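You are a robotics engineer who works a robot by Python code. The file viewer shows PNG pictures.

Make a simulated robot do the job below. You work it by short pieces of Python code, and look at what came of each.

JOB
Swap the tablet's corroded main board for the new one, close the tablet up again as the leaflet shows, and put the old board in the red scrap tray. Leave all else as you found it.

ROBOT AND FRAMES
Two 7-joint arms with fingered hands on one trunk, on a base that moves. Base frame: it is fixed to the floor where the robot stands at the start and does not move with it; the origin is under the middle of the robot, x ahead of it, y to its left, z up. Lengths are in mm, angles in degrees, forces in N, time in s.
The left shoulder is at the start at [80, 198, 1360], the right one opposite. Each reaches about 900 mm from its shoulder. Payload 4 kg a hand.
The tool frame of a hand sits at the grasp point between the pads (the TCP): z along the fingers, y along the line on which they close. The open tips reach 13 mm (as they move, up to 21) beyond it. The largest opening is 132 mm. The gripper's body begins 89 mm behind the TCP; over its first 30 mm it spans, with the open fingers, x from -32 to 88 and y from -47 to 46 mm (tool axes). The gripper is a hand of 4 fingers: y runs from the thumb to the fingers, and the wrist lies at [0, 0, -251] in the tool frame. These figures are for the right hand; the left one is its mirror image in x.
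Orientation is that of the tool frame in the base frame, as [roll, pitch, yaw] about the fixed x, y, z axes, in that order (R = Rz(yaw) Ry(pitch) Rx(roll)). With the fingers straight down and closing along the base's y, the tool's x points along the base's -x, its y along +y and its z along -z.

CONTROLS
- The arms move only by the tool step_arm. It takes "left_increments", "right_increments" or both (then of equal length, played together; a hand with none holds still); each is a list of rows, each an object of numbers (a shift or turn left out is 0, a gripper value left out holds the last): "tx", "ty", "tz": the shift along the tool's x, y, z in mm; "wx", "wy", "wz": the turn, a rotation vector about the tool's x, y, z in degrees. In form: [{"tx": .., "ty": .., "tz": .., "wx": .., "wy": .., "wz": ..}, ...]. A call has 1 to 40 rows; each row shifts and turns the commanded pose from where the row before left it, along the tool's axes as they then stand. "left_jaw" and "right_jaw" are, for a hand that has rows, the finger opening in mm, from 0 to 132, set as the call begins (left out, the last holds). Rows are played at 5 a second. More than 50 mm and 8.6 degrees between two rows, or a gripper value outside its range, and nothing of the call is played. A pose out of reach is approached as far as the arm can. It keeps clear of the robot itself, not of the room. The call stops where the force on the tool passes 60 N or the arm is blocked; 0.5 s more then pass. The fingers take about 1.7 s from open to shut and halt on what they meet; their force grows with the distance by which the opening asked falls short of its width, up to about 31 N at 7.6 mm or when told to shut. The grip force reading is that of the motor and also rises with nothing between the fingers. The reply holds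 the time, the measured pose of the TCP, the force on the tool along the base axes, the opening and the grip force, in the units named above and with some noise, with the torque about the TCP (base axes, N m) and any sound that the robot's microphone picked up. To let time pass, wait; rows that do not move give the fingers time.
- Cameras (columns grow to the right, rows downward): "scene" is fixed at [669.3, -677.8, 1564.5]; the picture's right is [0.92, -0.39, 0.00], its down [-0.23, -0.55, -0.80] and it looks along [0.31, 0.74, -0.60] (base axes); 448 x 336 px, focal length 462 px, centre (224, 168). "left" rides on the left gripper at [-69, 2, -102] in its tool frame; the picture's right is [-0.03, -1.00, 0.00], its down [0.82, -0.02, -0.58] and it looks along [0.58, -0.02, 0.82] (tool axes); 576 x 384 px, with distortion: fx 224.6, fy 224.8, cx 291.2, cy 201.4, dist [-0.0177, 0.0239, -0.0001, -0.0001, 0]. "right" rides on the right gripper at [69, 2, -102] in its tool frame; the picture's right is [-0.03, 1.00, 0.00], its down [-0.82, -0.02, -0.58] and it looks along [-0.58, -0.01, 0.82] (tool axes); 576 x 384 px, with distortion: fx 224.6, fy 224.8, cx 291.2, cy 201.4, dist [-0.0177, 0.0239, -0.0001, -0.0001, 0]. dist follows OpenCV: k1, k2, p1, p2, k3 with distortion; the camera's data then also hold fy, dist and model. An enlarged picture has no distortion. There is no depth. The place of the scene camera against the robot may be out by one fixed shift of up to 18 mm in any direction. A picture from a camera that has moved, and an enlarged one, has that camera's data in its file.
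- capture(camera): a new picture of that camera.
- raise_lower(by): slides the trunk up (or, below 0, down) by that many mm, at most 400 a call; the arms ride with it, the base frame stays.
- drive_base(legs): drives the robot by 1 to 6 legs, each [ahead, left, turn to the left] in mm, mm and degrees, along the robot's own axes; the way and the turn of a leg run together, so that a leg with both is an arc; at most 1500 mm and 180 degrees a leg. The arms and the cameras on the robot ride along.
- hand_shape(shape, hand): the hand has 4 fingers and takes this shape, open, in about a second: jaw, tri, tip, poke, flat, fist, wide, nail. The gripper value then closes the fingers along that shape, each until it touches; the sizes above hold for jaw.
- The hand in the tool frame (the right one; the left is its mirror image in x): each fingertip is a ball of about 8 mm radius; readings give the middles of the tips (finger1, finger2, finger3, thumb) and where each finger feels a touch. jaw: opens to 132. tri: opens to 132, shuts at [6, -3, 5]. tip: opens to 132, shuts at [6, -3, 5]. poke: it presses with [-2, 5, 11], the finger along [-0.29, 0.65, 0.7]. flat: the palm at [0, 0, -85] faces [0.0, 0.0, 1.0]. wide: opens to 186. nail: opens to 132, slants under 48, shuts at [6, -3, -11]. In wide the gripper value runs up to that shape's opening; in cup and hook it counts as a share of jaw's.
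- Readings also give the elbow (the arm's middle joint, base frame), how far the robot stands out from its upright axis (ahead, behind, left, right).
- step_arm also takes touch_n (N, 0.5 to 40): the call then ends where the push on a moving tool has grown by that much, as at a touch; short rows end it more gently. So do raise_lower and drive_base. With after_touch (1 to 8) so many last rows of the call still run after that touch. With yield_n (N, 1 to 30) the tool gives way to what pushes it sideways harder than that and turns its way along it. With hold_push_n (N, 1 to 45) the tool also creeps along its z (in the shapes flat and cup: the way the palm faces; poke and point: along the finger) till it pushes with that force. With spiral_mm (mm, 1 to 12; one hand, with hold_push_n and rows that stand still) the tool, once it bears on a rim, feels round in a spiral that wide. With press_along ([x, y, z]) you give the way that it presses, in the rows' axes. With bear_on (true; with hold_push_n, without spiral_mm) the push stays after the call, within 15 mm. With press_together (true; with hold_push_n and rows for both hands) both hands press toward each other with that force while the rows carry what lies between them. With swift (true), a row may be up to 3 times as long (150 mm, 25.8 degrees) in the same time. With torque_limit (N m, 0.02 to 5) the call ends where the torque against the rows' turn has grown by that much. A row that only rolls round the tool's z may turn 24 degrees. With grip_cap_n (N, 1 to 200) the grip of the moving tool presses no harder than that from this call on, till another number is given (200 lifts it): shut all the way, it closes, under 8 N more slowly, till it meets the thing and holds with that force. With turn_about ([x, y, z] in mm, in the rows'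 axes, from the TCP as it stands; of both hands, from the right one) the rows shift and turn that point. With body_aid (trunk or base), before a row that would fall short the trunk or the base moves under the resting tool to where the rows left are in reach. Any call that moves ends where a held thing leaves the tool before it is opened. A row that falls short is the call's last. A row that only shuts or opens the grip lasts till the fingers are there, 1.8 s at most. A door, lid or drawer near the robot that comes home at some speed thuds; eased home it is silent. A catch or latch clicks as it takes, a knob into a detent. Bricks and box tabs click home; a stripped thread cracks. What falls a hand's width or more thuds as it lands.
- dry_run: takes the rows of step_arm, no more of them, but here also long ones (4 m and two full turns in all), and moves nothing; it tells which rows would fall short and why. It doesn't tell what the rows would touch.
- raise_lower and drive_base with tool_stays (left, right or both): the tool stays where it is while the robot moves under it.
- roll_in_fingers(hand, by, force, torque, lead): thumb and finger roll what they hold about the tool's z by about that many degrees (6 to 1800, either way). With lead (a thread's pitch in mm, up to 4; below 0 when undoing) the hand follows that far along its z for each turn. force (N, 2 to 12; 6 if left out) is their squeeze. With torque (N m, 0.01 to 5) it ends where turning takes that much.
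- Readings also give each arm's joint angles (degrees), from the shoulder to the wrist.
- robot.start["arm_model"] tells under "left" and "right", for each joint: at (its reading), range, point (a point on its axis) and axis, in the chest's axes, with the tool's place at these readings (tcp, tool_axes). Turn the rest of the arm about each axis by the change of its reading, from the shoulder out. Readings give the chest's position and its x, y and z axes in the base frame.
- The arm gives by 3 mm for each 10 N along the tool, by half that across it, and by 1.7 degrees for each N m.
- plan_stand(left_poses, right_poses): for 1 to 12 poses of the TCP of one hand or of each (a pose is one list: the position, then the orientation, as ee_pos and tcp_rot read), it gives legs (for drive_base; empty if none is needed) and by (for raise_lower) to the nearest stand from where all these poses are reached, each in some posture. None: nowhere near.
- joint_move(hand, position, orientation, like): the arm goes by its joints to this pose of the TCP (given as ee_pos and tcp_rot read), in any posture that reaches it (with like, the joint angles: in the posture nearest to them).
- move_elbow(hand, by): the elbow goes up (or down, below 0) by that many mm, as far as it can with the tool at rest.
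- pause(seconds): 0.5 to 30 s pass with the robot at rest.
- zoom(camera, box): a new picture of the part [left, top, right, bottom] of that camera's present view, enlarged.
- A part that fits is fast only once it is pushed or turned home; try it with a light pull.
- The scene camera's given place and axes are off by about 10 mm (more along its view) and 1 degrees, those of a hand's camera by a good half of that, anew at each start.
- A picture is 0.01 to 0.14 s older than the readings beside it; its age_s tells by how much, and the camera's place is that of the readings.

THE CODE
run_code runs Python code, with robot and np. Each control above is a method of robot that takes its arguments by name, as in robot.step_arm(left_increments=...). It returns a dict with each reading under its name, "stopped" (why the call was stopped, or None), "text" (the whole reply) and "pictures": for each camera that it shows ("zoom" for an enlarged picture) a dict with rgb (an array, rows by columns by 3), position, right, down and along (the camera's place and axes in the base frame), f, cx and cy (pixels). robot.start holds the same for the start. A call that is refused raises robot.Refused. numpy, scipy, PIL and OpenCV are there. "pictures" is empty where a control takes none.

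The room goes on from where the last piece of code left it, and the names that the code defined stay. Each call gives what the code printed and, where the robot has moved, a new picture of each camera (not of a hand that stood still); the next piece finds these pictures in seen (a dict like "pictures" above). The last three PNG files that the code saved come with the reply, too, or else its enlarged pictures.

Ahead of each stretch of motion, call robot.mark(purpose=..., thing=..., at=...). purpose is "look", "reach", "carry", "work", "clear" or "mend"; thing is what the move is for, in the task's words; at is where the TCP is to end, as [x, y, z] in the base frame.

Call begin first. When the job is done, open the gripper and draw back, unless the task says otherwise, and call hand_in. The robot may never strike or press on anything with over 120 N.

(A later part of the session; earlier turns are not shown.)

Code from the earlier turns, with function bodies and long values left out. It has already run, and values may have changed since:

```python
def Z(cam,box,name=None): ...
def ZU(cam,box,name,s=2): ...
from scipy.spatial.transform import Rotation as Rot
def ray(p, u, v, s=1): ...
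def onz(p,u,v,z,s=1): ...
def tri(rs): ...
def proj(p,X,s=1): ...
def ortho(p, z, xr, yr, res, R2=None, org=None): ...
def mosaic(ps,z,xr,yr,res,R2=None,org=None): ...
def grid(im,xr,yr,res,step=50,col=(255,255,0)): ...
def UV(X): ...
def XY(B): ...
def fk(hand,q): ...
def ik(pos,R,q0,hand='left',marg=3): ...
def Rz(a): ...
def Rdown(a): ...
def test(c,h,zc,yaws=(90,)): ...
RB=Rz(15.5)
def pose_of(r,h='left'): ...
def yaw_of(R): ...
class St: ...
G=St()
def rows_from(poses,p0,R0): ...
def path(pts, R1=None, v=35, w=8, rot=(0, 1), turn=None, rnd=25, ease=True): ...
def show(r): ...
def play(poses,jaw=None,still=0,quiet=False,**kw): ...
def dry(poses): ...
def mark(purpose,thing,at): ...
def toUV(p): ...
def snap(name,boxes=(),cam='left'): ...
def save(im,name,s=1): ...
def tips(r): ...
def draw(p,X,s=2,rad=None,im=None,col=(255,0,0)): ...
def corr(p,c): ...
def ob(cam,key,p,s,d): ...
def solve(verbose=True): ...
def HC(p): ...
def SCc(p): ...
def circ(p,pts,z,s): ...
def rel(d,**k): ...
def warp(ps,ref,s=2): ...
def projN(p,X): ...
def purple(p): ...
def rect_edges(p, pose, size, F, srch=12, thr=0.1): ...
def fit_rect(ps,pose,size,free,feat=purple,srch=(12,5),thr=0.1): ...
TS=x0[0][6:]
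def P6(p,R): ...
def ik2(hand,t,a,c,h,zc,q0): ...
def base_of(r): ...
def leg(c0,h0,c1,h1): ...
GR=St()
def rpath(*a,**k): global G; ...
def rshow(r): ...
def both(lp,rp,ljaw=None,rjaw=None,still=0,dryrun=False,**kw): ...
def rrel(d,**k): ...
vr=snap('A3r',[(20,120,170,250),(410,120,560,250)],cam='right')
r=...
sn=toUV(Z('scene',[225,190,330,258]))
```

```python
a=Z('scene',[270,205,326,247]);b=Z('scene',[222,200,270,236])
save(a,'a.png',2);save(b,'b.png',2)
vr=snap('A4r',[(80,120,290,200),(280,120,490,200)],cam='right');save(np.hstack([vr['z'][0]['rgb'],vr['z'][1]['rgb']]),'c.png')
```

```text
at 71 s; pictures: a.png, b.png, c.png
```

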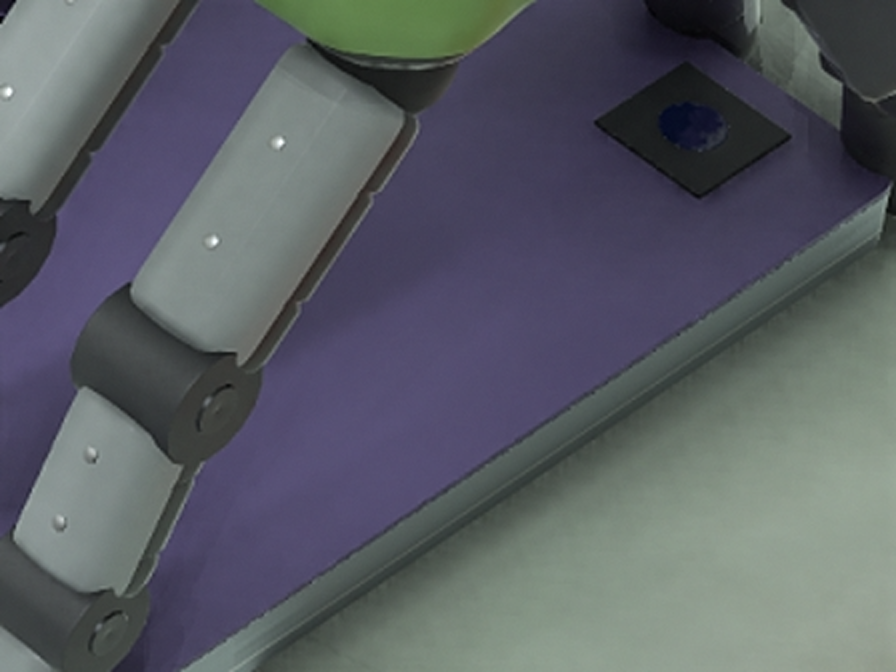

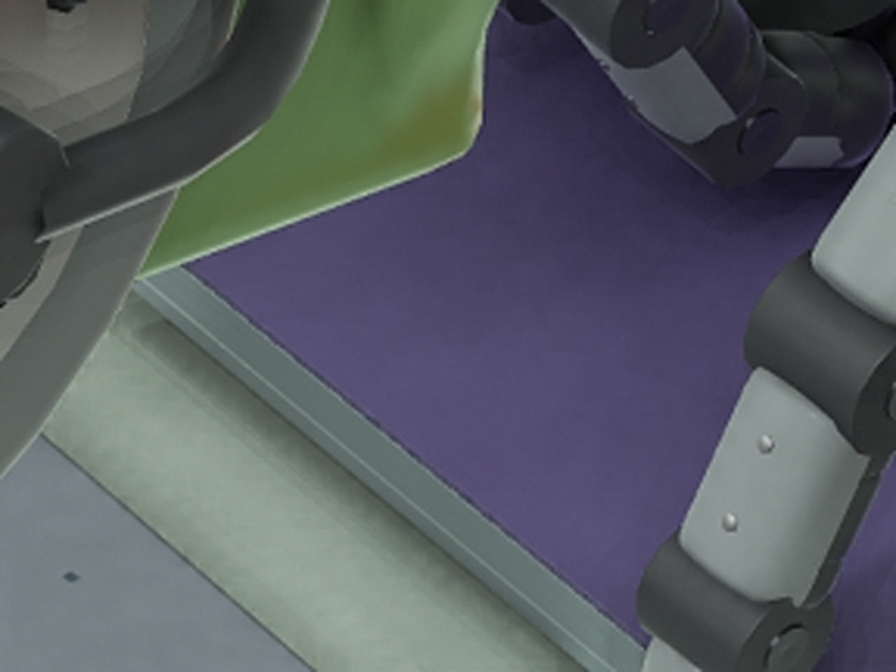

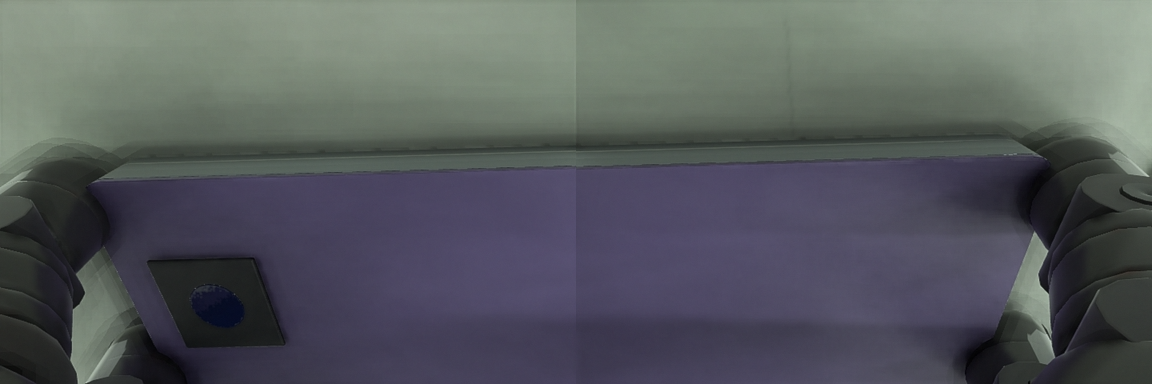

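```python
def Rv(*w): return Rot.from_rotvec(np.radians(w)).as_matrix()
def brief(r):
    Fl=RB.T@np.array(r.get('left_mean force',r['left_ft_force']));Fr=RB.T@np.array(r.get('right_mean force',r['right_ft_force']))
    return Fl,Fr
for i in range(4):
    r=both(rel((0.5,0,0.7),R1=Rv(-0.8,0,0)@G.R),rrel((0.5,0,0),R1=Rv(-0.8,0,0)@GR.R),still=3)
    Fl,Fr=brief(r)
    if Fl[2]>-10 or r['stopped'] or 'sound' in r['text'] or Fl[2]<-26: break
sn=toUV(Z('scene',[225,190,330,258]));save(sn,'a.png',2)
```

```text
t 72.2 stop: None | pos [1043.98 -237.22  868.7 ] err [-0.41  0.7  -4.5 ] yaw 269.0 rerr [ 1.58 -0.08  0.25] | F [  3.84  -1.48 -16.4 ] T [ 0.87 -0.33  0.05] | w 9.9 gf 31.3
    left_mean force: [4.84, 0.23, -16.66]
    left_touch: [[-18.9, 5.7, 1.3], [15.7, 8.5, -1.8], [15.5, -9.0, 1.5], [-17.0, -6.6, 3.0]]
    left joints allow a turn about the tool's z of: [150.0, -200.0]
    right joints allow a turn about the tool's z of: [190.0, -150.0]
    stops so far: 2
RIGHT pos [1048.37 -334.74  844.8 ] err [3.87 3.26 7.5 ] yaw 271.6 rerr [ 0.5 -0.1  0.6] | F [-5.3   1.47 15.2 ] T [ 0.13 -0.01  0.31] | w 155.8 gf 25.0 {'right_mean force': [-4.89, -0.84, 15.25], 'right_touch': [[18.2, 81.6, -6.4], [-18.8, 81.8, -7.7], [-17.7, -79.9, -7.8], [19.0, -80.0, -5.3]]}
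t 73.1 stop: None | pos [1043.2  -236.28  867.9 ] err [-1.69  1.64 -6.  ] yaw 269.0 rerr [ 1.88 -0.26  0.25] | F [  4.14  -1.15 -18.2 ] T [ 0.97 -0.3   0.09] | w 9.9 gf 30.7
    left_mean force: [4.21, -0.31, -17.68]
    left_touch: [[-18.7, 5.7, 0.7], [15.3, 8.5, -1.4], [14.7, -8.1, 0.0], [-16.7, -5.8, 2.9]]
    left joints allow a turn about the tool's z of: [150.0, -170.0]
    right joints allow a turn about the tool's z of: [190.0, -150.0]
    stops so far: 2
RIGHT pos [1048.34 -335.25  844.7 ] err [3.34 2.75 7.4 ] yaw 271.7 rerr [ 0.31 -0.22  0.71] | F [-4.25  0.76 15.2 ] T [0.19 0.17 0.32] | w 155.7 gf 24.8 {'right_mean force': [-4.21, 0.15, 14.56], 'right_touch': [[18.1, 81.8, -6.4], [-19.0, 82.5, -8.6], [-17.8, -79.7, -8.1], [18.5, -80.0, -5.4]]}
t 74.0 stop: None | pos [1044.75 -237.43  868.7 ] err [-0.64  0.49 -5.9 ] yaw 268.8 rerr [ 1.97 -0.45  0.06] | F [  5.55  -0.19 -17.6 ] T [ 1.03 -0.33  0.16] | w 10.4 gf 30.9
    left_mean force: [5.55, 0.49, -18.6]
    left_touch: [[-19.1, 5.8, 1.3], [15.9, 8.1, -1.2], [16.1, -7.5, -0.2], [-16.8, -5.5, 3.5]]
    left joints allow a turn about the tool's z of: [150.0, -170.0]
    right joints allow a turn about the tool's z of: [190.0, -150.0]
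    stops so far: 2
RIGHT pos [1049.65 -334.26  845.6 ] err [4.15 3.74 8.3 ] yaw 271.8 rerr [ 0.6  -0.03  0.8 ] | F [-4.12  1.25 14.1 ] T [0.21 0.12 0.4 ] | w 155.7 gf 24.5 {'right_mean force': [-5.25, -0.67, 14.57], 'right_touch': [[18.0, 81.2, -6.7], [-18.9, 82.0, -9.2], [-17.9, -79.7, -7.9], [17.8, -80.4, -5.5]]}
t 74.9 stop: None | pos [1044.55 -237.38  868.4 ] err [-1.33  0.54 -6.9 ] yaw 268.7 rerr [ 2.08 -0.14 -0.05] | F [  3.07  -1.27 -19.2 ] T [ 1.09 -0.34  0.03] | w 10.3 gf 30.6
    left_mean force: [3.3, -0.27, -19.01]
    left_touch: [[-19.4, 5.9, 1.2], [15.9, 7.7, -1.0], [15.6, -7.7, -0.4], [-17.1, -5.3, 2.9]]
    left joints allow a turn about the tool's z of: [150.0, -170.0]
    right joints allow a turn about the tool's z of: [0.0, 0.0]
    stops so far: 2
RIGHT pos [1047.34 -335.49  846.1 ] err [1.34 2.51 8.8 ] yaw 271.3 rerr [ 0.5  -0.05  0.3 ] | F [-3.    1.14 14.7 ] T [0.24 0.22 0.26] | w 155.8 gf 25.2 {'right_mean force': [-2.76, 0.0, 15.29], 'right_touch': [[18.7, 81.6, -5.9], [-19.2, 82.4, -8.6], [-17.6, -80.2, -7.3], [17.9, -79.7, -4.9]]}
at 75 s; pictures: scene, right, a.png
```

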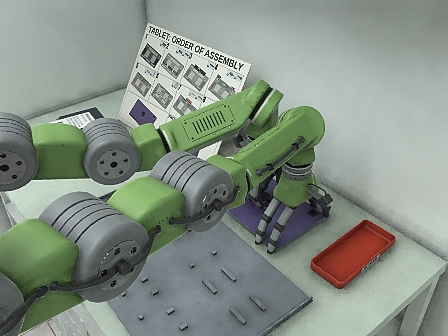

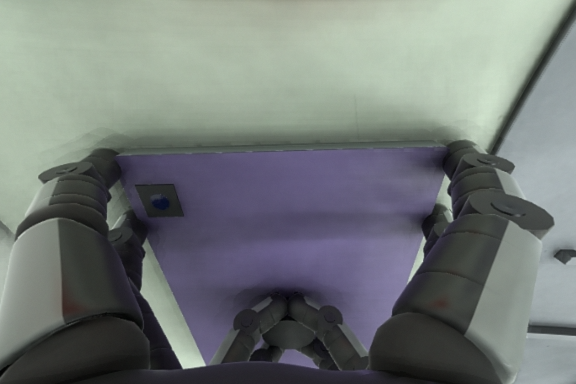

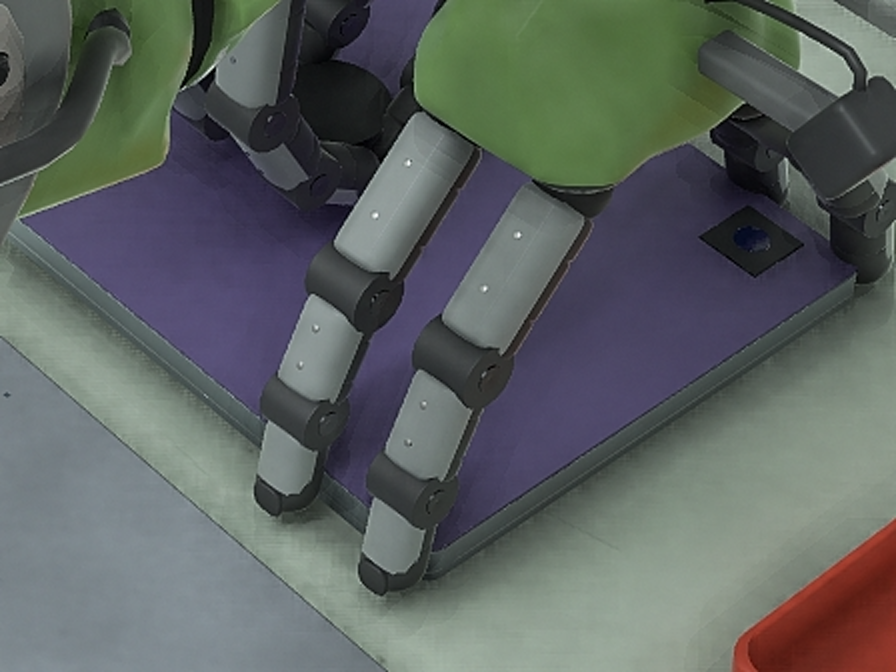

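```python
for i in range(2):
    r=play(rel((0,0,1.5),R1=Rv(-1.0,0,0)@G.R),still=3);rshow(r)
    Fl,Fr=brief(r)
    if Fl[2]>-12 or r['stopped'] or 'sound' in r['text'] or Fl[2]<-26: break
print(r['right_fingertips'],r['left_fingertips'])
a=Z('scene',[270,205,326,247]);b=Z('scene',[222,200,270,236])
save(np.hstack([a['rgb'],b['rgb']]),'a.png',1.5)
```

```text
t 75.9 stop: None | pos [1043.4  -237.06  870.4 ] err [-2.49  0.86 -6.4 ] yaw 268.8 rerr [ 2.08 -0.21  0.06] | F [  3.45  -1.79 -19.9 ] T [ 1.11 -0.29  0.07] | w 9.8 gf 31.6
    left_mean force: [4.09, -0.28, -19.87]
    left_touch: [[-18.6, 4.4, 1.1], [16.7, 7.1, -0.7], [15.7, -8.4, 0.9], [-20.2, -4.4, 1.4]]
    left joints allow a turn about the tool's z of: [150.0, -160.0]
    stops so far: 2
RIGHT pos [1047.39 -335.3   846.2 ] err [1.39 2.7  8.9 ] yaw 271.4 rerr [ 0.5  -0.15  0.41] | F [-3.98  1.73 15.1 ] T [0.25 0.19 0.26] | w 155.8 gf 24.9 {'right_mean force': [-4.15, 0.17, 15.54], 'right_touch': [[18.1, 81.4, -5.3], [-18.8, 82.3, -9.6], [-18.6, -79.9, -8.5], [17.6, -80.1, -4.5]]}
t 76.8 stop: None | pos [1043.05 -236.44  870.2 ] err [-2.84  1.48 -8.1 ] yaw 268.8 rerr [ 2.48 -0.1   0.06] | F [  3.84  -2.62 -21.2 ] T [ 1.25 -0.28  0.05] | w 9.3 gf 31.0
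    left_mean force: [4.47, -1.27, -20.85]
    left_touch: [[-19.0, 4.5, 1.6], [16.0, 7.5, -0.4], [16.0, -8.3, 1.3], [-20.1, -3.6, 0.7]]
    left joints allow a turn about the tool's z of: [150.0, -160.0]
    stops so far: 2
RIGHT pos [1047.15 -335.02  846.4 ] err [1.15 2.98 9.1 ] yaw 271.4 rerr [ 0.5  -0.05  0.4 ] | F [-3.21  2.65 16.1 ] T [0.25 0.27 0.28] | w 155.8 gf 25.4 {'right_mean force': [-3.95, 1.36, 15.98], 'right_touch': [[18.5, 81.2, -6.8], [-19.0, 80.9, -8.2], [-17.4, -80.4, -9.5], [17.7, -79.8, -5.4]]}
[[18.3, 87.2, -2.9], [-17.5, 88.2, -4.1], [-17.8, -86.2, -3.3], [18.9, -85.2, -2.9]] [[-17.9, 5.9, -0.2], [17.9, 5.9, 2.6], [17.8, -7.5, 4.0], [-20.8, -4.8, 0.0]]
at 77 s; pictures: scene, a.png
```

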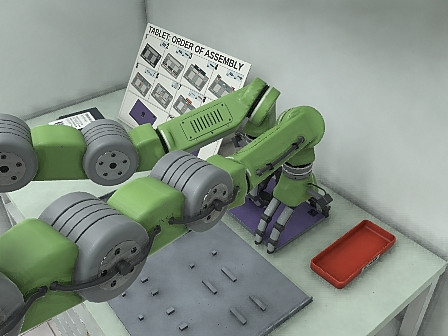

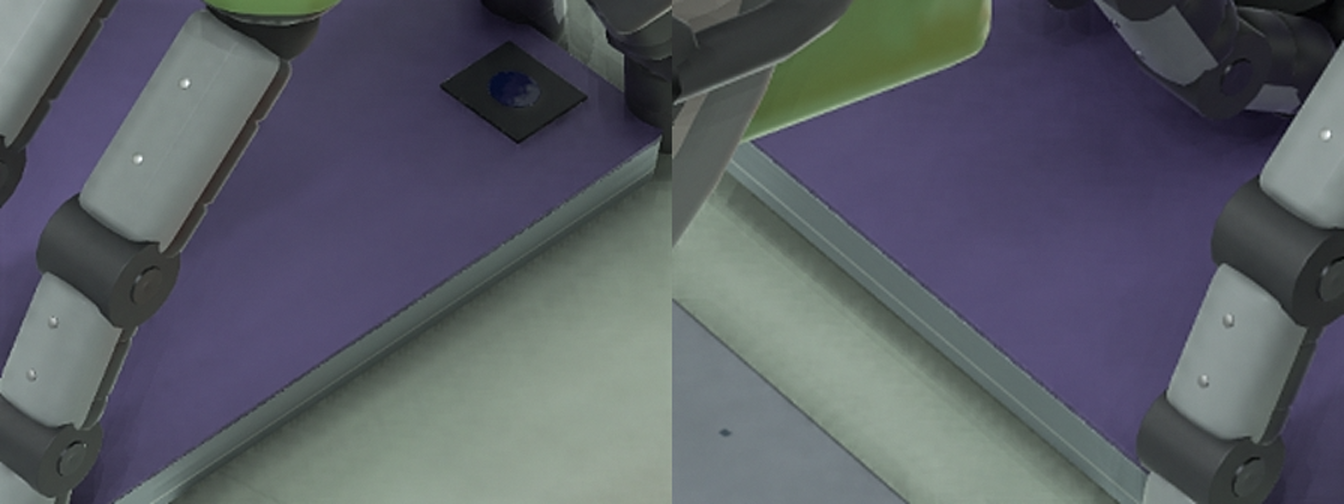

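```python
robot.mark(purpose='mend',thing='tablet frame (new hold)',at=XY((1046,-338,846)).tolist())
lp=path([(1044,-238,866)],Rv(4.0,0,0)@G.R,v=4,w=1.5,ease=False)
rp=rpath([(1044.5,-338,844)],Rv(3.2,0,0)@GR.R,v=2,w=1.0,ease=False)
r=both(lp,rp)
r=both(None,rrel((0,0,1)),rjaw=178,still=2)
print(r['left_fingertips'])
v=snap('A5')
print(fit_rect([HC(v['full'])],[1044,-239,856,0,0,1],TS,[0,1,2,3,4,5],srch=(15,8,4)))
sn=toUV(Z('scene',[225,190,330,258]));save(sn,'a.png',2)
```

```text
t 78.1 stop: None | pos [1043.91 -238.96  867.5 ] err [-0.09 -0.96  1.5 ] yaw 268.9 rerr [-0.13 -0.63  0.16] | F [ 1.85 -1.55 -5.1 ] T [-0.14 -0.35  0.03] | w 9.8 gf 30.8
    left_touch: [[-19.1, 5.0, -0.3], [14.9, 6.4, 0.9], [15.0, -6.9, 3.8], [-18.4, -4.0, -1.6]]
    left joints allow a turn about the tool's z of: [150.0, -200.0]
    right joints allow a turn about the tool's z of: [200.0, -150.0]
    stops so far: 2
RIGHT pos [1046.21 -335.8   846.4 ] err [1.71 2.2  2.4 ] yaw 271.0 rerr [-0.   0.2  0. ] | F [-1.33  1.93  5.4 ] T [0.03 0.06 0.1 ] | w 155.7 gf 24.2 {'right_touch': [[17.6, 80.6, -5.4], [-17.7, 81.6, -5.5], [-17.9, -81.0, -6.9], [19.0, -81.7, -5.3]]}
t 79.2 stop: None | pos [1043.72 -238.5   867.6 ] err [-0.28 -0.5   1.6 ] yaw 269.2 rerr [-0.32 -0.33  0.45] | F [ 0.37  0.21 -3.8 ] T [-0.16 -0.13  0.09] | w 9.3 gf 30.6
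    left_mean force: [0.78, -0.94, -4.24]
    left_touch: [[-18.5, 5.3, 0.5], [15.6, 5.1, -0.3], [15.3, -6.4, 2.8], [-18.1, -5.3, -1.3]]
    right joints allow a turn about the tool's z of: [200.0, -150.0]
    stops so far: 2
RIGHT pos [1045.75 -338.58  846.3 ] err [ 1.25 -0.58  1.3 ] yaw 270.9 rerr [-0.1  0.1 -0.1] | F [ 0.32  0.02 -0.2 ] T [-0.01  0.02  0.  ] | w 179.5 gf 0.1 {'right_mean force': [-0.08, 0.67, 0.52]}
[[-17.9, 6.3, 1.0], [18.3, 4.6, 2.4], [18.0, -7.2, 3.2], [-21.1, -4.2, 1.3]]
(array([1044.62, -237.36,  857.16,    1.23,    2.17,    1.27,  163.03,  246.63]), 66, 0.061142450388290644)
at 79 s; pictures: scene, right, a.png
```

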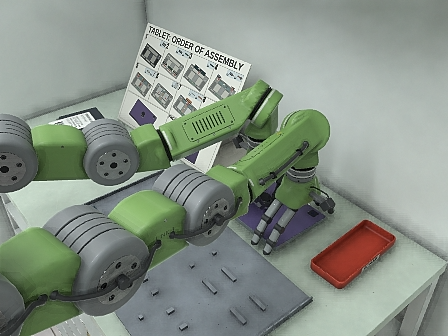

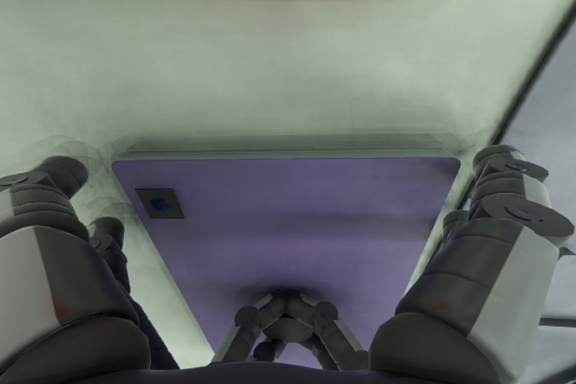

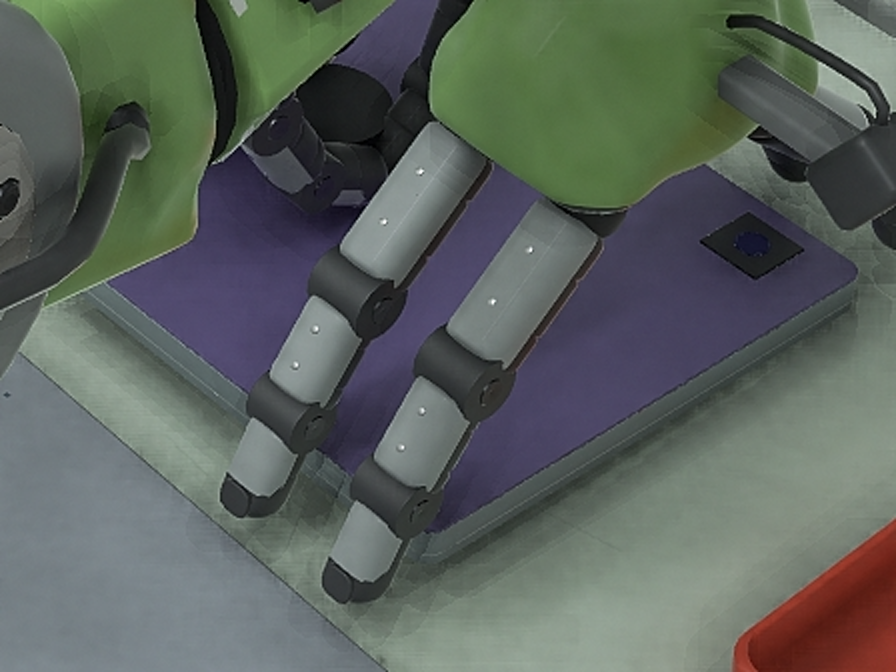

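```python
lp=path([G.p+[0,0,-1.5]],Rv(-0.7,-2.5,0)@G.R,v=4,w=1.0,ease=False)
rp=rpath([(1044,-350,868),(1040,-390,880)],v=14,rnd=20)
both(lp,rp,dryrun=True)
robot.mark(purpose='mend',thing='tablet frame (hold its end wall)',at=XY((1040,-390,880)).tolist())
r=both(lp,rp)
r=robot.hand_shape(shape='poke',hand='right');G.last=r;print(r['right_fingertips'],r['right_grip_width'])
v=snap('A6')
print(fit_rect([HC(v['full'])],[1044,-239,856,0,0,1],TS,[0,1,2,3,4,5],srch=(15,8,4)))
sn=toUV(Z('scene',[225,150,365,258]));save(sn,'a.png',2)
```

```text
7 every row is in reach
left fingertips at the last pose, as now bent (base frame): [[1057.0, 67.0, 862.0], [1067.0, 32.0, 862.0], [1079.0, 35.0, 862.0], [1066.0, 72.0, 863.0]]
right fingertips at the last pose, as now bent (base frame): [[1018.0, -142.0, 890.0], [1008.0, -108.0, 890.0], [1196.0, -52.0, 891.0], [1206.0, -87.0, 892.0]]
t 81.9 stop: None | pos [1041.78 -236.92  864.2 ] err [-2.22  1.08 -0.3 ] yaw 268.9 rerr [0.03 0.18 0.19] | F [ 0.48 -0.13 -4.2 ] T [ 0.12 -0.09 -0.06] | w 8.0 gf 31.2
    left_touch: [[-17.7, 4.5, 0.0], [16.2, 4.8, 0.4], [14.8, -5.9, 1.4], [-18.2, -3.6, -0.5]]
    left joints allow a turn about the tool's z of: [150.0, -200.0]
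    right joints allow a turn about the tool's z of: [210.0, -140.0]
    stops so far: 2
RIGHT pos [1040.17 -389.75  879.1 ] err [ 0.17  0.25 -0.9 ] yaw 270.9 rerr [-0.   0.1 -0.1] | F [-0.56 -0.16 -0.4 ] T [-0.02  0.01 -0.03] | w 179.0 gf 0.1 {}
[[17.6, 9.6, -32.1], [-18.5, 9.7, -30.8], [-18.3, -9.3, -30.8], [0.9, 1.6, 5.5]] 0.0
(array([1043.53, -239.45,  854.15,    0.29,    0.96,    1.19,  163.03,  246.63]), 66, 0.0543020847446788)
at 84 s; pictures: scene, right, a.png
```

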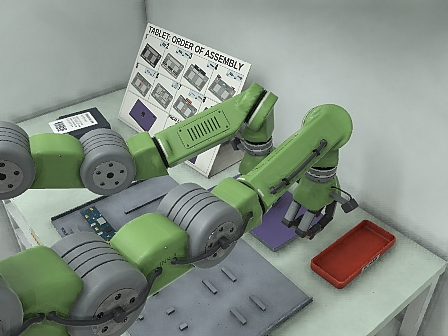

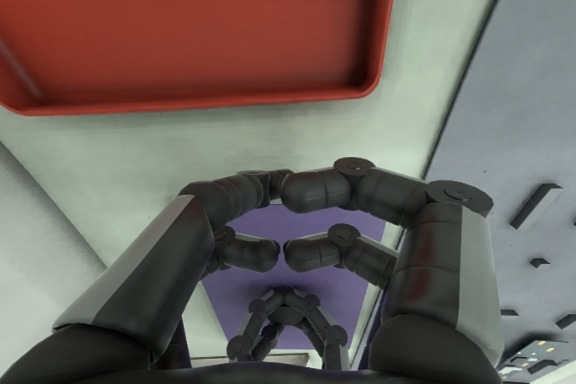

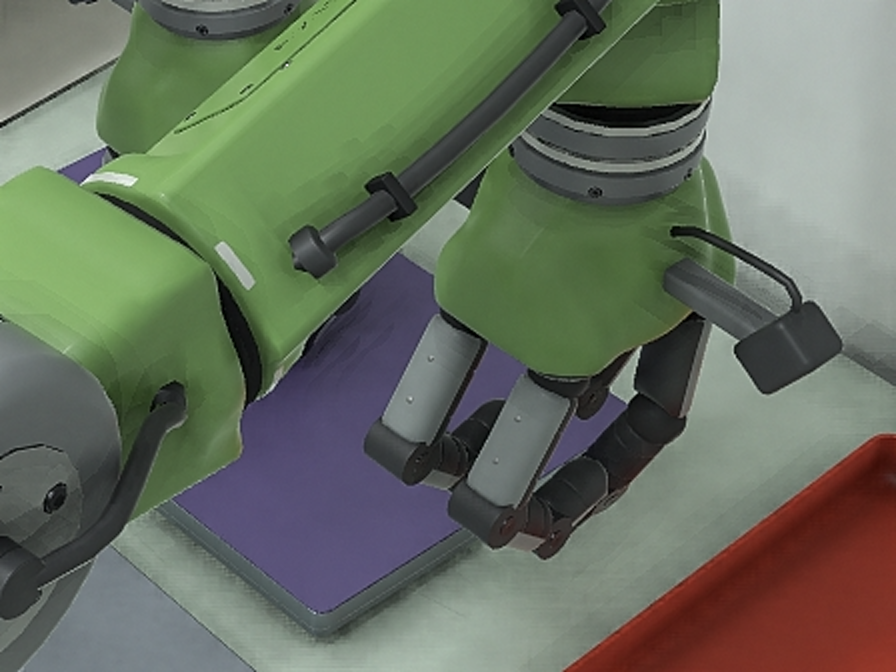

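```python
rp=rpath([(1047,-384,872),(1047.5,-377,854.5)],Rdown(205),v=10,rot=(0,0.85),w=8.4)
both(None,rp+[(np.array([1047.5,-362,852.]),Rdown(205))],dryrun=True)
```

```text
14 every row is in reach
right fingertips at the last pose, as now bent (base frame): [[1086.0, -72.0, 885.0], [1114.0, -49.0, 884.0], [1126.0, -63.0, 884.0], [1104.0, -67.0, 848.0]]
at 84 s; pictures: scene
```

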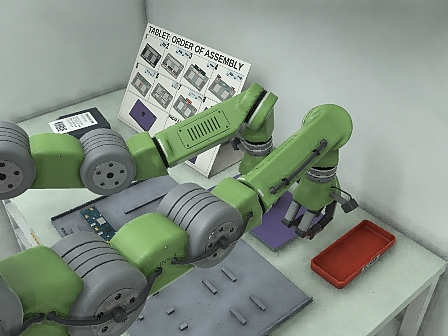

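```python
lp=path([G.p+[0,0,1.0]],Rv(0,-1.0,0)@G.R,v=4,w=1.0,ease=False)
r=both(lp,rp)
robot.mark(purpose='work',thing='tablet frame (hold it down)',at=XY((1047.5,-368,854.5)).tolist())
r=both(None,rrel((0,9,0),v=1.5,ease=False),still=3,touch_n=12)
print(r['right_fingertips'],r['left_fingertips'])
sn=toUV(Z('scene',[255,185,335,245]));save(sn,'a.png',2)
```

```text
t 86.3 stop: None | pos [1042.57 -236.31  867.1 ] err [-1.43  1.69  1.6 ] yaw 269.0 rerr [0.01 0.08 0.32] | F [ 0.6  -0.06 -5.2 ] T [0.01 0.02 0.  ] | w 8.0 gf 30.9
    left_touch: [[-19.1, 4.6, -0.3], [16.4, 4.9, -0.1], [16.1, -6.0, 2.4], [-18.1, -4.0, -0.6]]
    left joints allow a turn about the tool's z of: [150.0, -200.0]
    right joints allow a turn about the tool's z of: [140.0, -210.0]
    stops so far: 2
RIGHT pos [1048.61 -376.94  856.5 ] err [1.11 0.06 2.  ] yaw 205.1 rerr [ 0.13 -0.05  0.1 ] | F [-0.1   0.03  1.3 ] T [-0.02 -0.   -0.01] | w 0.0 gf 0.1 {'right_touch': [None, None, None, [1.7, 0.7, 15.0]]}
t 88.6 stop: None | pos [1042.5  -236.19  867.2 ] err [-1.5   1.81  1.7 ] yaw 269.0 rerr [0.01 0.08 0.32] | F [ 0.67  0.54 -5.  ] T [-0.02  0.04  0.  ] | w 8.0 gf 30.8
    left_mean force: [-0.12, -0.34, -4.75]
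    left_touch: [[-18.9, 5.5, 0.2], [15.6, 4.7, 0.0], [17.0, -5.5, 2.3], [-17.3, -3.9, -1.8]]
    right joints allow a turn about the tool's z of: [140.0, -210.0]
    stops so far: 2
RIGHT pos [1047.7  -366.72  855.4 ] err [0.2  1.28 0.9 ] yaw 205.1 rerr [ 0.18 -0.14  0.1 ] | F [ 0.29 -0.08  2.2 ] T [-0.04 -0.03  0.01] | w 0.0 gf 0.2 {'right_mean force': [0.54, -0.31, 1.52], 'right_touch': [None, None, None, [0.7, 1.9, 13.8]]}
[[17.8, 11.2, -33.2], [-18.1, 10.6, -33.0], [-17.8, -11.0, -32.7], [0.7, 1.1, 5.2]] [[-17.9, 6.3, 1.0], [18.3, 4.6, 2.4], [18.0, -7.2, 3.2], [-21.1, -4.2, 1.3]]
at 89 s; pictures: scene, right, a.png
```

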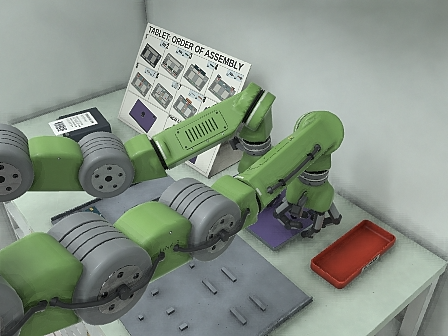

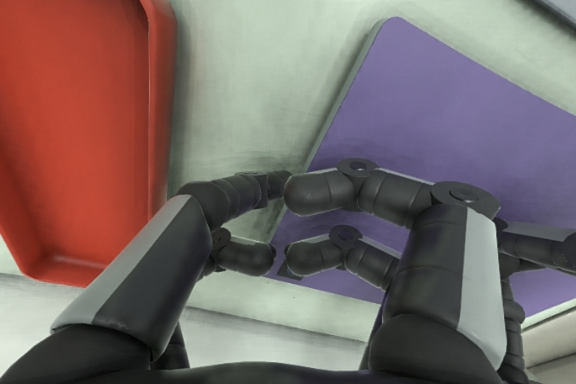

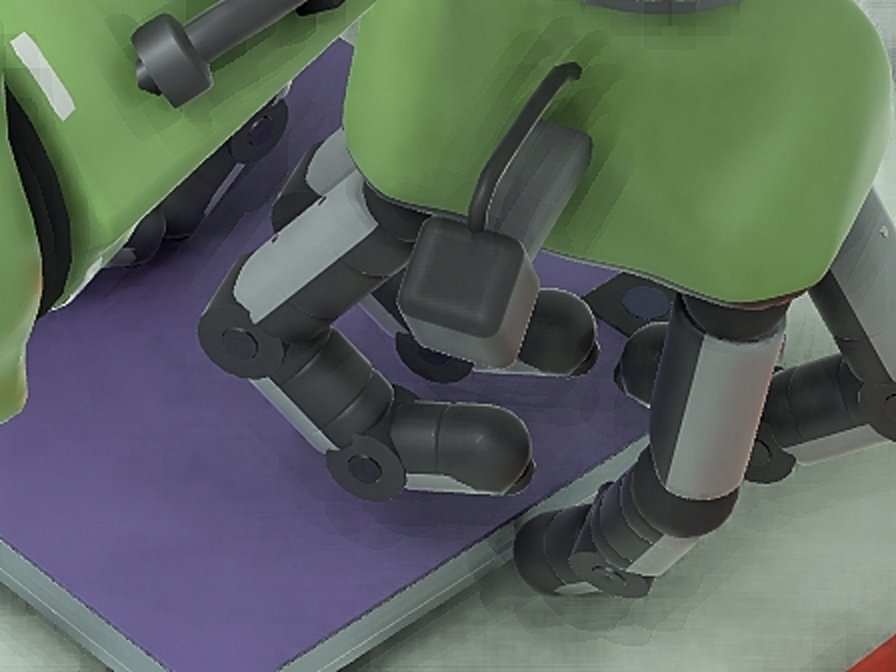

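```python
vr=snap('A7r',[(220,120,364,216)],cam='right');save(vr['z'][0],'a.png',2)
sn=toUV(Z('scene',[285,215,333,251]));save(sn,'b.png',2)
v=snap('A7')
tb=fit_rect([HC(v['full'])],[1044,-239,856,0,0,1],TS,[0,1,2,3,4,5],srch=(15,8,4));print(tb)
sn2=toUV(Z('scene',[240,195,320,255]))
print(fit_rect([SCc(sn2)],[1044,-239,856.5,0,0,1],TS,[0,1,5],srch=(15,8,4)))
p,R=pose_of(G.last,'right');print(p+R@np.array(G.last['right_fingertips'][3]))
```

```text
(array([1043.21, -235.76,  857.03,   -0.09,    0.5 ,    1.18,  163.03,  246.63]), 63, 0.04942958670002251)
(array([1044.22, -235.71,  856.5 ,    0.  ,    0.  ,    0.98,  163.03,  246.63]), 43, 0.08147432128841009)
[1046.61 -366.01  850.2 ]
at 89 s; pictures: a.png, b.png
```

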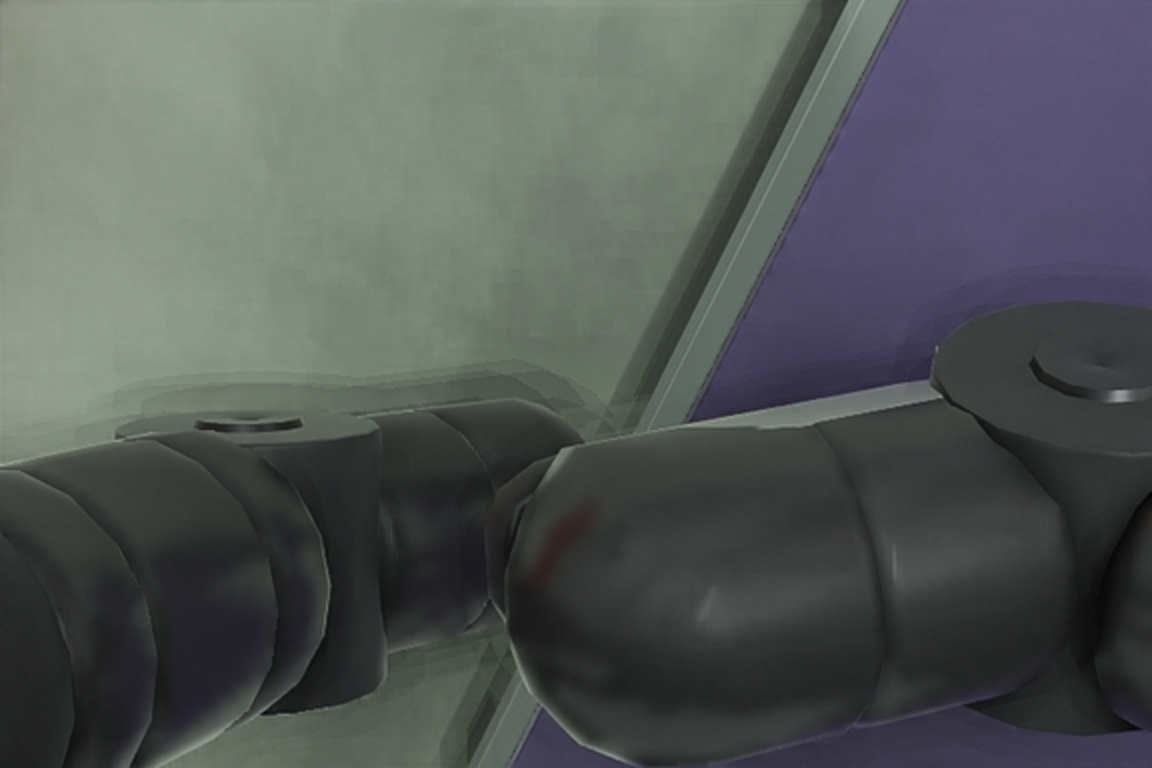

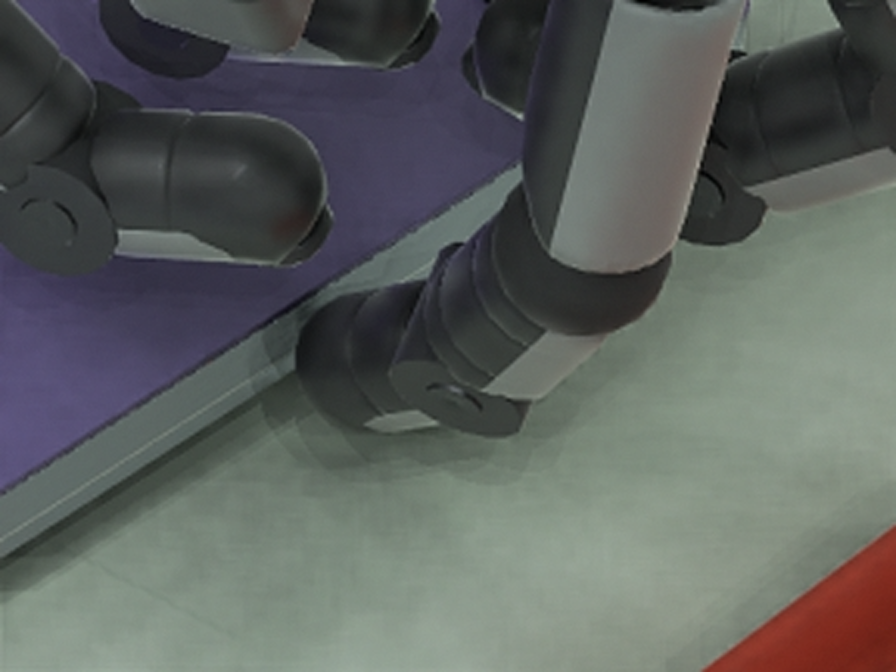

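```python
r=both(None,rrel((0,7,0),v=1.5,ease=False),still=3,touch_n=14)
print(r['right_fingertips'],r['left_fingertips'])
sn=toUV(Z('scene',[275,205,339,253]));save(sn,'a.png',2)
```

```text
t 90.7 stop: None | pos [1043.09 -234.79  865.7 ] err [-0.91  3.21  0.2 ] yaw 269.1 rerr [ 0.1  -0.12  0.43] | F [ 0.41  3.73 -5.3 ] T [0.06 0.   0.11] | w 8.0 gf 31.0
    left_mean force: [-0.57, 3.9, -4.98]
    left_touch: [[-18.8, 4.7, 1.2], [16.8, 4.6, 0.2], [16.0, -6.5, 2.7], [-18.2, -4.4, -0.7]]
    right joints allow a turn about the tool's z of: [130.0, -210.0]
    stops so far: 2
RIGHT pos [1046.84 -362.33  855.9 ] err [-0.66 -1.33  1.4 ] yaw 205.1 rerr [ 0.08 -0.18  0.1 ] | F [-0.47 -5.06  2.8 ] T [-0.03 -0.    0.01] | w 0.0 gf 0.0 {'right_mean force': [0.51, -5.21, 2.95], 'right_touch': [None, None, None, [-1.0, 1.8, 10.7]]}
[[17.8, 11.2, -33.2], [-18.1, 10.6, -33.0], [-17.8, -11.0, -32.7], [-0.4, -1.8, 5.8]] [[-17.9, 6.3, 1.0], [18.3, 4.6, 2.4], [18.0, -7.2, 3.2], [-21.1, -4.2, 1.3]]
at 91 s; pictures: scene, right, a.png
```

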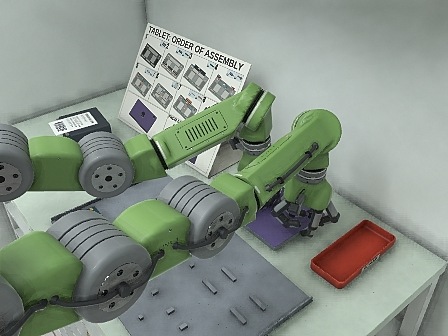

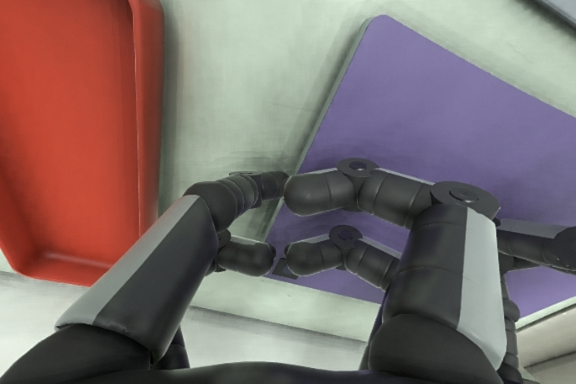

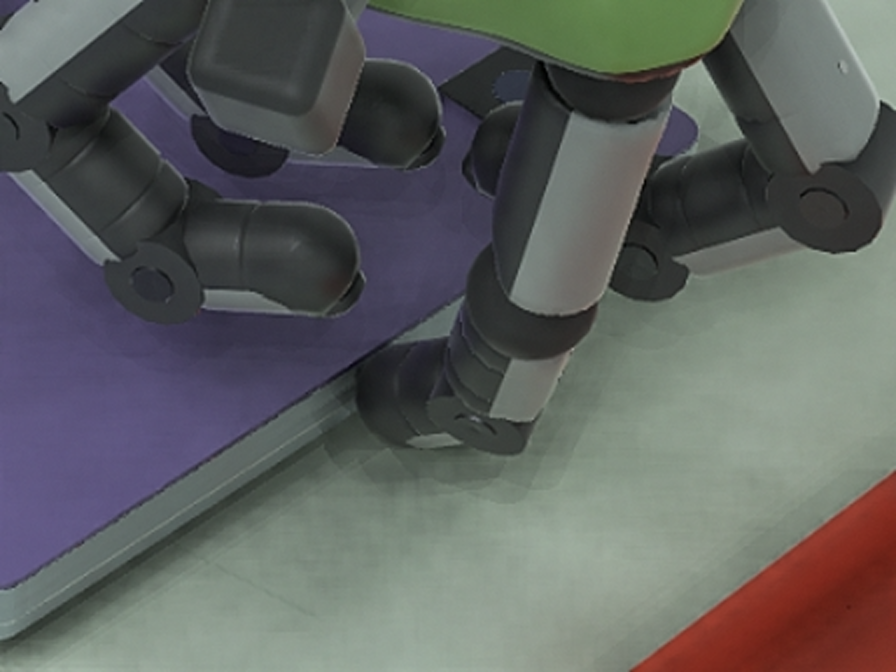

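```python
for i in range(3):
    r=both(None,rrel((0,5,0.5),v=2.5,ease=False),still=3)
    print(r['right_fingertips'][3],r['left_fingertips'])
    Fl,Fr=brief(r)
    if Fl[1]>12 or r['stopped']: break
sn=toUV(Z('scene',[265,195,339,253]));save(sn,'a.png',2)
```

```text
t 92.4 stop: None | pos [1044.23 -232.93  865.9 ] err [0.23 5.07 0.4 ] yaw 269.1 rerr [ 0.1  -0.12  0.43] | F [-0.28  9.11 -3.5 ] T [ 0.06 -0.01  0.05] | w 8.0 gf 31.2
    left_mean force: [-2.08, 7.71, -4.73]
    left_touch: [[-18.6, 5.2, 1.9], [15.5, 4.4, 0.4], [15.8, -5.5, 3.6], [-17.4, -3.6, -0.9]]
    right joints allow a turn about the tool's z of: [130.0, -210.0]
    stops so far: 2
RIGHT pos [1048.58 -359.08  855.2 ] err [ 1.08 -3.08  0.2 ] yaw 205.0 rerr [-0.27 -0.13  0.  ] | F [ -0.02 -10.17   2.4 ] T [-0.1   0.01  0.  ] | w 0.0 gf 0.0 {'right_mean force': [2.62, -8.66, 1.91], 'right_touch': [None, None, None, [-0.7, 2.5, 8.1]]}
[-0.4, -1.8, 5.8] [[-17.9, 6.3, 1.0], [18.3, 4.6, 2.4], [18.0, -6.4, 1.7], [-21.1, -4.2, 1.3]]
t 93.6 stop: None | pos [1044.31 -232.64  866.  ] err [0.31 5.36 0.5 ] yaw 269.4 rerr [ 0.3  -0.12  0.72] | F [ 1.46  8.62 -5.6 ] T [0.1  0.01 0.23] | w 7.9 gf 30.7
    left_mean force: [-1.96, 10.2, -4.17]
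    left_touch: [[-19.6, 4.7, 1.0], [15.8, 4.8, -0.4], [16.4, -6.3, 2.7], [-18.5, -4.1, -1.0]]
    right joints allow a turn about the tool's z of: [130.0, -210.0]
    stops so far: 2
RIGHT pos [1048.68 -352.36  857.2 ] err [ 1.18 -1.36  1.7 ] yaw 204.9 rerr [-0.27 -0.13 -0.1 ] | F [-3.35 -8.72  3.7 ] T [-0.07  0.01 -0.05] | w 0.0 gf 0.1 {'right_mean force': [0.27, -10.24, 2.94], 'right_touch': [None, None, None, [-0.6, -4.8, 9.0]]}
[-0.6, -8.4, 5.8] [[-17.9, 6.3, 1.0], [18.3, 4.6, 2.4], [18.0, -6.4, 1.7], [-22.3, -3.0, 0.9]]
t 95.2 stop: None | pos [1043.51 -230.66  866.1 ] err [-0.49  7.34  0.6 ] yaw 269.5 rerr [ 0.4  -0.33  0.83] | F [ 0.91 11.89 -4.2 ] T [ 0.14 -0.04  0.23] | w 7.9 gf 31.2
    left_mean force: [-2.11, 11.01, -4.53]
    left_touch: [[-19.5, 4.9, 1.0], [15.6, 4.4, -0.2], [16.2, -5.0, 3.0], [-18.1, -3.6, -1.0]]
    right joints allow a turn about the tool's z of: [130.0, -220.0]
    stops so far: 2
RIGHT pos [1048.07 -349.29  858.1 ] err [ 0.57 -3.29  2.1 ] yaw 204.8 rerr [-0.41 -0.3  -0.2 ] | F [ -1.7 -12.5   1.8] T [-0.1   0.04 -0.05] | w 0.0 gf 0.1 {'right_mean force': [2.25, -11.38, 1.74], 'right_touch': [None, None, None, [-1.7, -6.4, 8.8]]}
[0.0, -10.1, 7.3] [[-17.9, 6.3, 1.0], [18.3, 4.6, 2.4], [18.0, -6.4, 1.7], [-22.3, -3.0, 0.9]]
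at 95 s; pictures: scene, right, left, a.png
```

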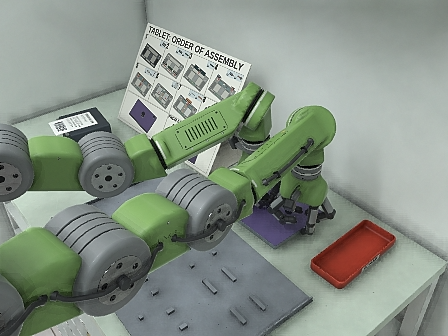

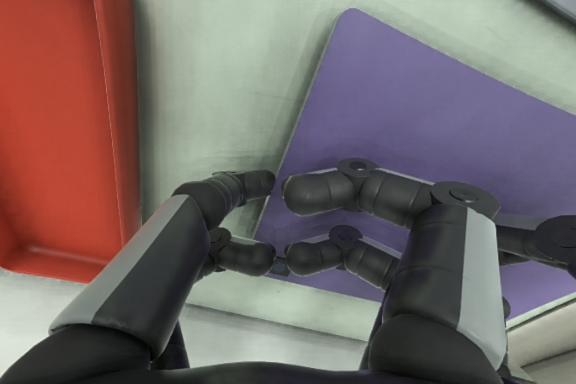

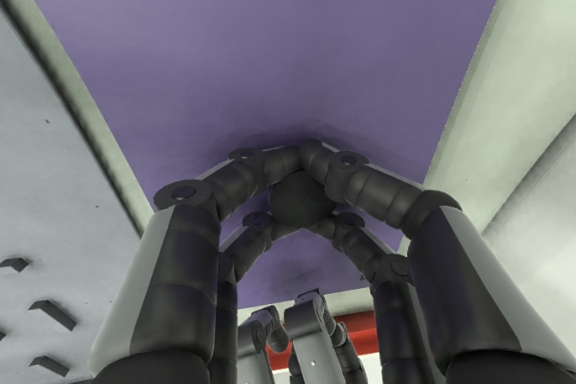

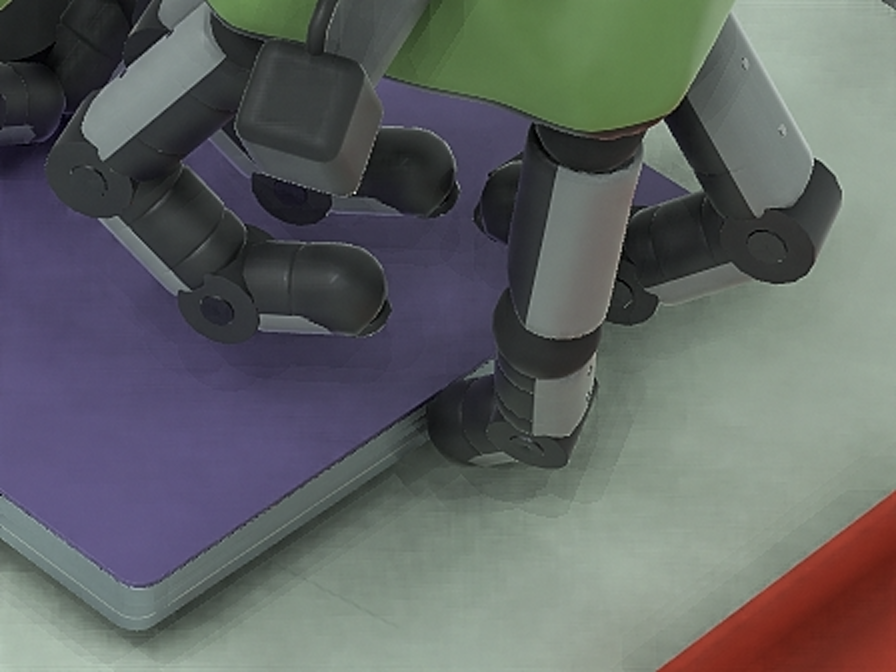

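```python
mark('work','tablet cover',(1044,-234,872))
for i in range(5):
    r=play(rel((0,-0.5,1.2),R1=Rv(-1.0,0,0)@G.R),still=3);rshow(r)
    print(r['right_fingertips'][3],r['left_fingertips'])
    Fl,Fr=brief(r)
    if i>0 and Fl[2]>prev-0.3: break
    prev=Fl[2]
    if r['stopped'] or 'sound' in r['text']: break
sn=toUV(Z('scene',[255,190,339,253]));save(sn,'a.png',2)
```

```text
t 96.3 stop: None | pos [1044.38 -230.9   865.1 ] err [ 0.38  7.6  -1.6 ] yaw 269.6 rerr [ 0.8  -0.31  0.93] | F [ 1.12 11.52 -6.  ] T [0.27 0.03 0.21] | w 7.9 gf 30.9
    left_mean force: [-2.19, 11.97, -5.77]
    left_touch: [[-19.0, 5.2, 1.1], [16.3, 5.3, -1.3], [16.0, -6.1, 1.6], [-17.6, -4.1, -1.4]]
    left joints allow a turn about the tool's z of: [150.0, -200.0]
    stops so far: 2
RIGHT pos [1048.34 -349.47  857.7 ] err [ 0.84 -3.47  1.7 ] yaw 204.8 rerr [-0.54 -0.25 -0.2 ] | F [ -0.52 -12.72   1.6 ] T [-0.1  -0.01 -0.06] | w 0.0 gf 0.0 {'right_mean force': [1.97, -12.12, 1.94], 'right_touch': [None, None, None, [-2.1, -5.6, 7.2]]}
[-0.3, -8.9, 6.5] [[-17.9, 6.3, 1.0], [18.3, 4.6, 2.4], [18.0, -6.4, 1.7], [-22.3, -3.0, 0.9]]
t 97.2 stop: None | pos [1044.2  -230.43  864.9 ] err [ 0.2   8.57 -3.  ] yaw 269.4 rerr [ 1.3  -0.3   0.74] | F [ 0.97 12.49 -6.7 ] T [ 0.53 -0.02  0.24] | w 7.9 gf 31.3
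    left_mean force: [-2.14, 12.5, -7.27]
    left_touch: [[-18.5, 4.4, 1.5], [15.2, 4.5, -1.0], [15.4, -6.0, 2.2], [-18.1, -3.9, 0.4]]
    left joints allow a turn about the tool's z of: [150.0, -200.0]
    stops so far: 2
RIGHT pos [1048.53 -349.52  858.1 ] err [ 1.03 -3.52  2.1 ] yaw 204.8 rerr [-0.5  -0.34 -0.2 ] | F [ -1.76 -13.83   1.  ] T [-0.09 -0.03 -0.05] | w 0.0 gf 0.1 {'right_mean force': [2.52, -12.43, 2.33], 'right_touch': [None, None, None, [-2.2, -3.1, 6.6]]}
[-0.3, -7.9, 5.8] [[-17.9, 6.3, 1.0], [18.3, 4.6, 2.4], [18.3, -7.3, 2.9], [-22.3, -3.0, 0.9]]
t 98.1 stop: None | pos [1043.72 -231.02  867.1 ] err [-0.28  8.48 -2.  ] yaw 269.5 rerr [ 1.7  -0.38  0.85] | F [ 1.12 14.53 -7.6 ] T [ 0.76 -0.    0.27] | w 8.0 gf 31.4
    left_mean force: [-2.67, 14.62, -7.89]
    left_touch: [[-18.8, 4.5, 0.8], [15.8, 3.9, -1.8], [15.7, -5.6, 1.7], [-18.2, -4.1, 0.0]]
    left joints allow a turn about the tool's z of: [150.0, -200.0]
    stops so far: 2
RIGHT pos [1049.39 -350.17  857.8 ] err [ 1.89 -4.17  1.8 ] yaw 204.8 rerr [-0.5  -0.34 -0.2 ] | F [ -0.84 -13.88   3.6 ] T [-0.12  0.02 -0.04] | w 0.0 gf 0.0 {'right_mean force': [2.52, -14.49, 3.48], 'right_touch': [None, None, None, [-1.8, -2.9, 7.2]]}
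[0.1, -8.2, 6.9] [[-17.9, 6.3, 1.0], [18.3, 4.6, 2.4], [18.3, -7.3, 2.9], [-22.3, -3.0, 0.9]]
t 99.0 stop: None | pos [1043.93 -231.39  866.7 ] err [-0.07  8.61 -3.6 ] yaw 269.3 rerr [ 2.   -0.16  0.64] | F [ 1.72 14.05 -9.  ] T [ 0.86 -0.03  0.27] | w 7.7 gf 30.7
    left_mean force: [-2.1, 14.07, -8.29]
    left_touch: [[-20.4, 4.1, 0.8], [15.9, 5.5, -0.6], [15.5, -6.8, 1.2], -]
    left joints allow a turn about the tool's z of: [150.0, -200.0]
    stops so far: 2
RIGHT pos [1049.49 -349.79  858.3 ] err [ 1.99 -3.79  2.3 ] yaw 204.8 rerr [-0.5  -0.34 -0.2 ] | F [ -1.4  -14.04   5.  ] T [-0.11  0.   -0.05] | w 0.0 gf 0.0 {'right_mean force': [2.65, -14.02, 4.61], 'right_touch': [None, None, None, [-2.0, -5.6, 6.8]]}
[-1.1, -9.8, 6.7] [[-17.9, 6.3, 1.0], [17.9, 4.4, 2.7], [18.3, -7.3, 2.9], [-22.3, -3.0, 0.9]]
t 99.9 stop: None | pos [1042.95 -236.42  873.5 ] err [-1.05  4.08  2.  ] yaw 269.0 rerr [ 0.19 -0.7   0.41] | F [-1.79  7.76  0.5 ] T [ 0.05 -0.25  0.09] | w 7.8 gf 31.2
    left_mean force: [-3.49, 8.58, -0.63]
    left_touch: [[-19.5, 4.8, 1.5], [15.7, 3.8, 0.2], [16.1, -5.2, 3.2], [-18.8, -3.2, -0.1]]
    left joints allow a turn about the tool's z of: [150.0, -200.0]
    stops so far: 2
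RIGHT pos [1047.87 -348.92  855.9 ] err [ 0.37 -2.92 -0.1 ] yaw 204.9 rerr [-0.09 -0.04 -0.1 ] | F [-0.1  -6.72 -3.  ] T [0.13 0.05 0.01] | w 0.0 gf 0.1 {'right_mean force': [3.45, -8.8, -0.19], 'right_touch': [[19.2, 30.7, -17.7], None, None, [2.4, -10.0, -6.2]]}
[-0.9, -3.7, 5.2] [[-17.9, 6.3, 1.0], [17.9, 4.4, 2.7], [17.2, -6.5, 1.7], [-22.3, -3.0, 0.9]]
at 100 s; pictures: scene, left, a.png
```

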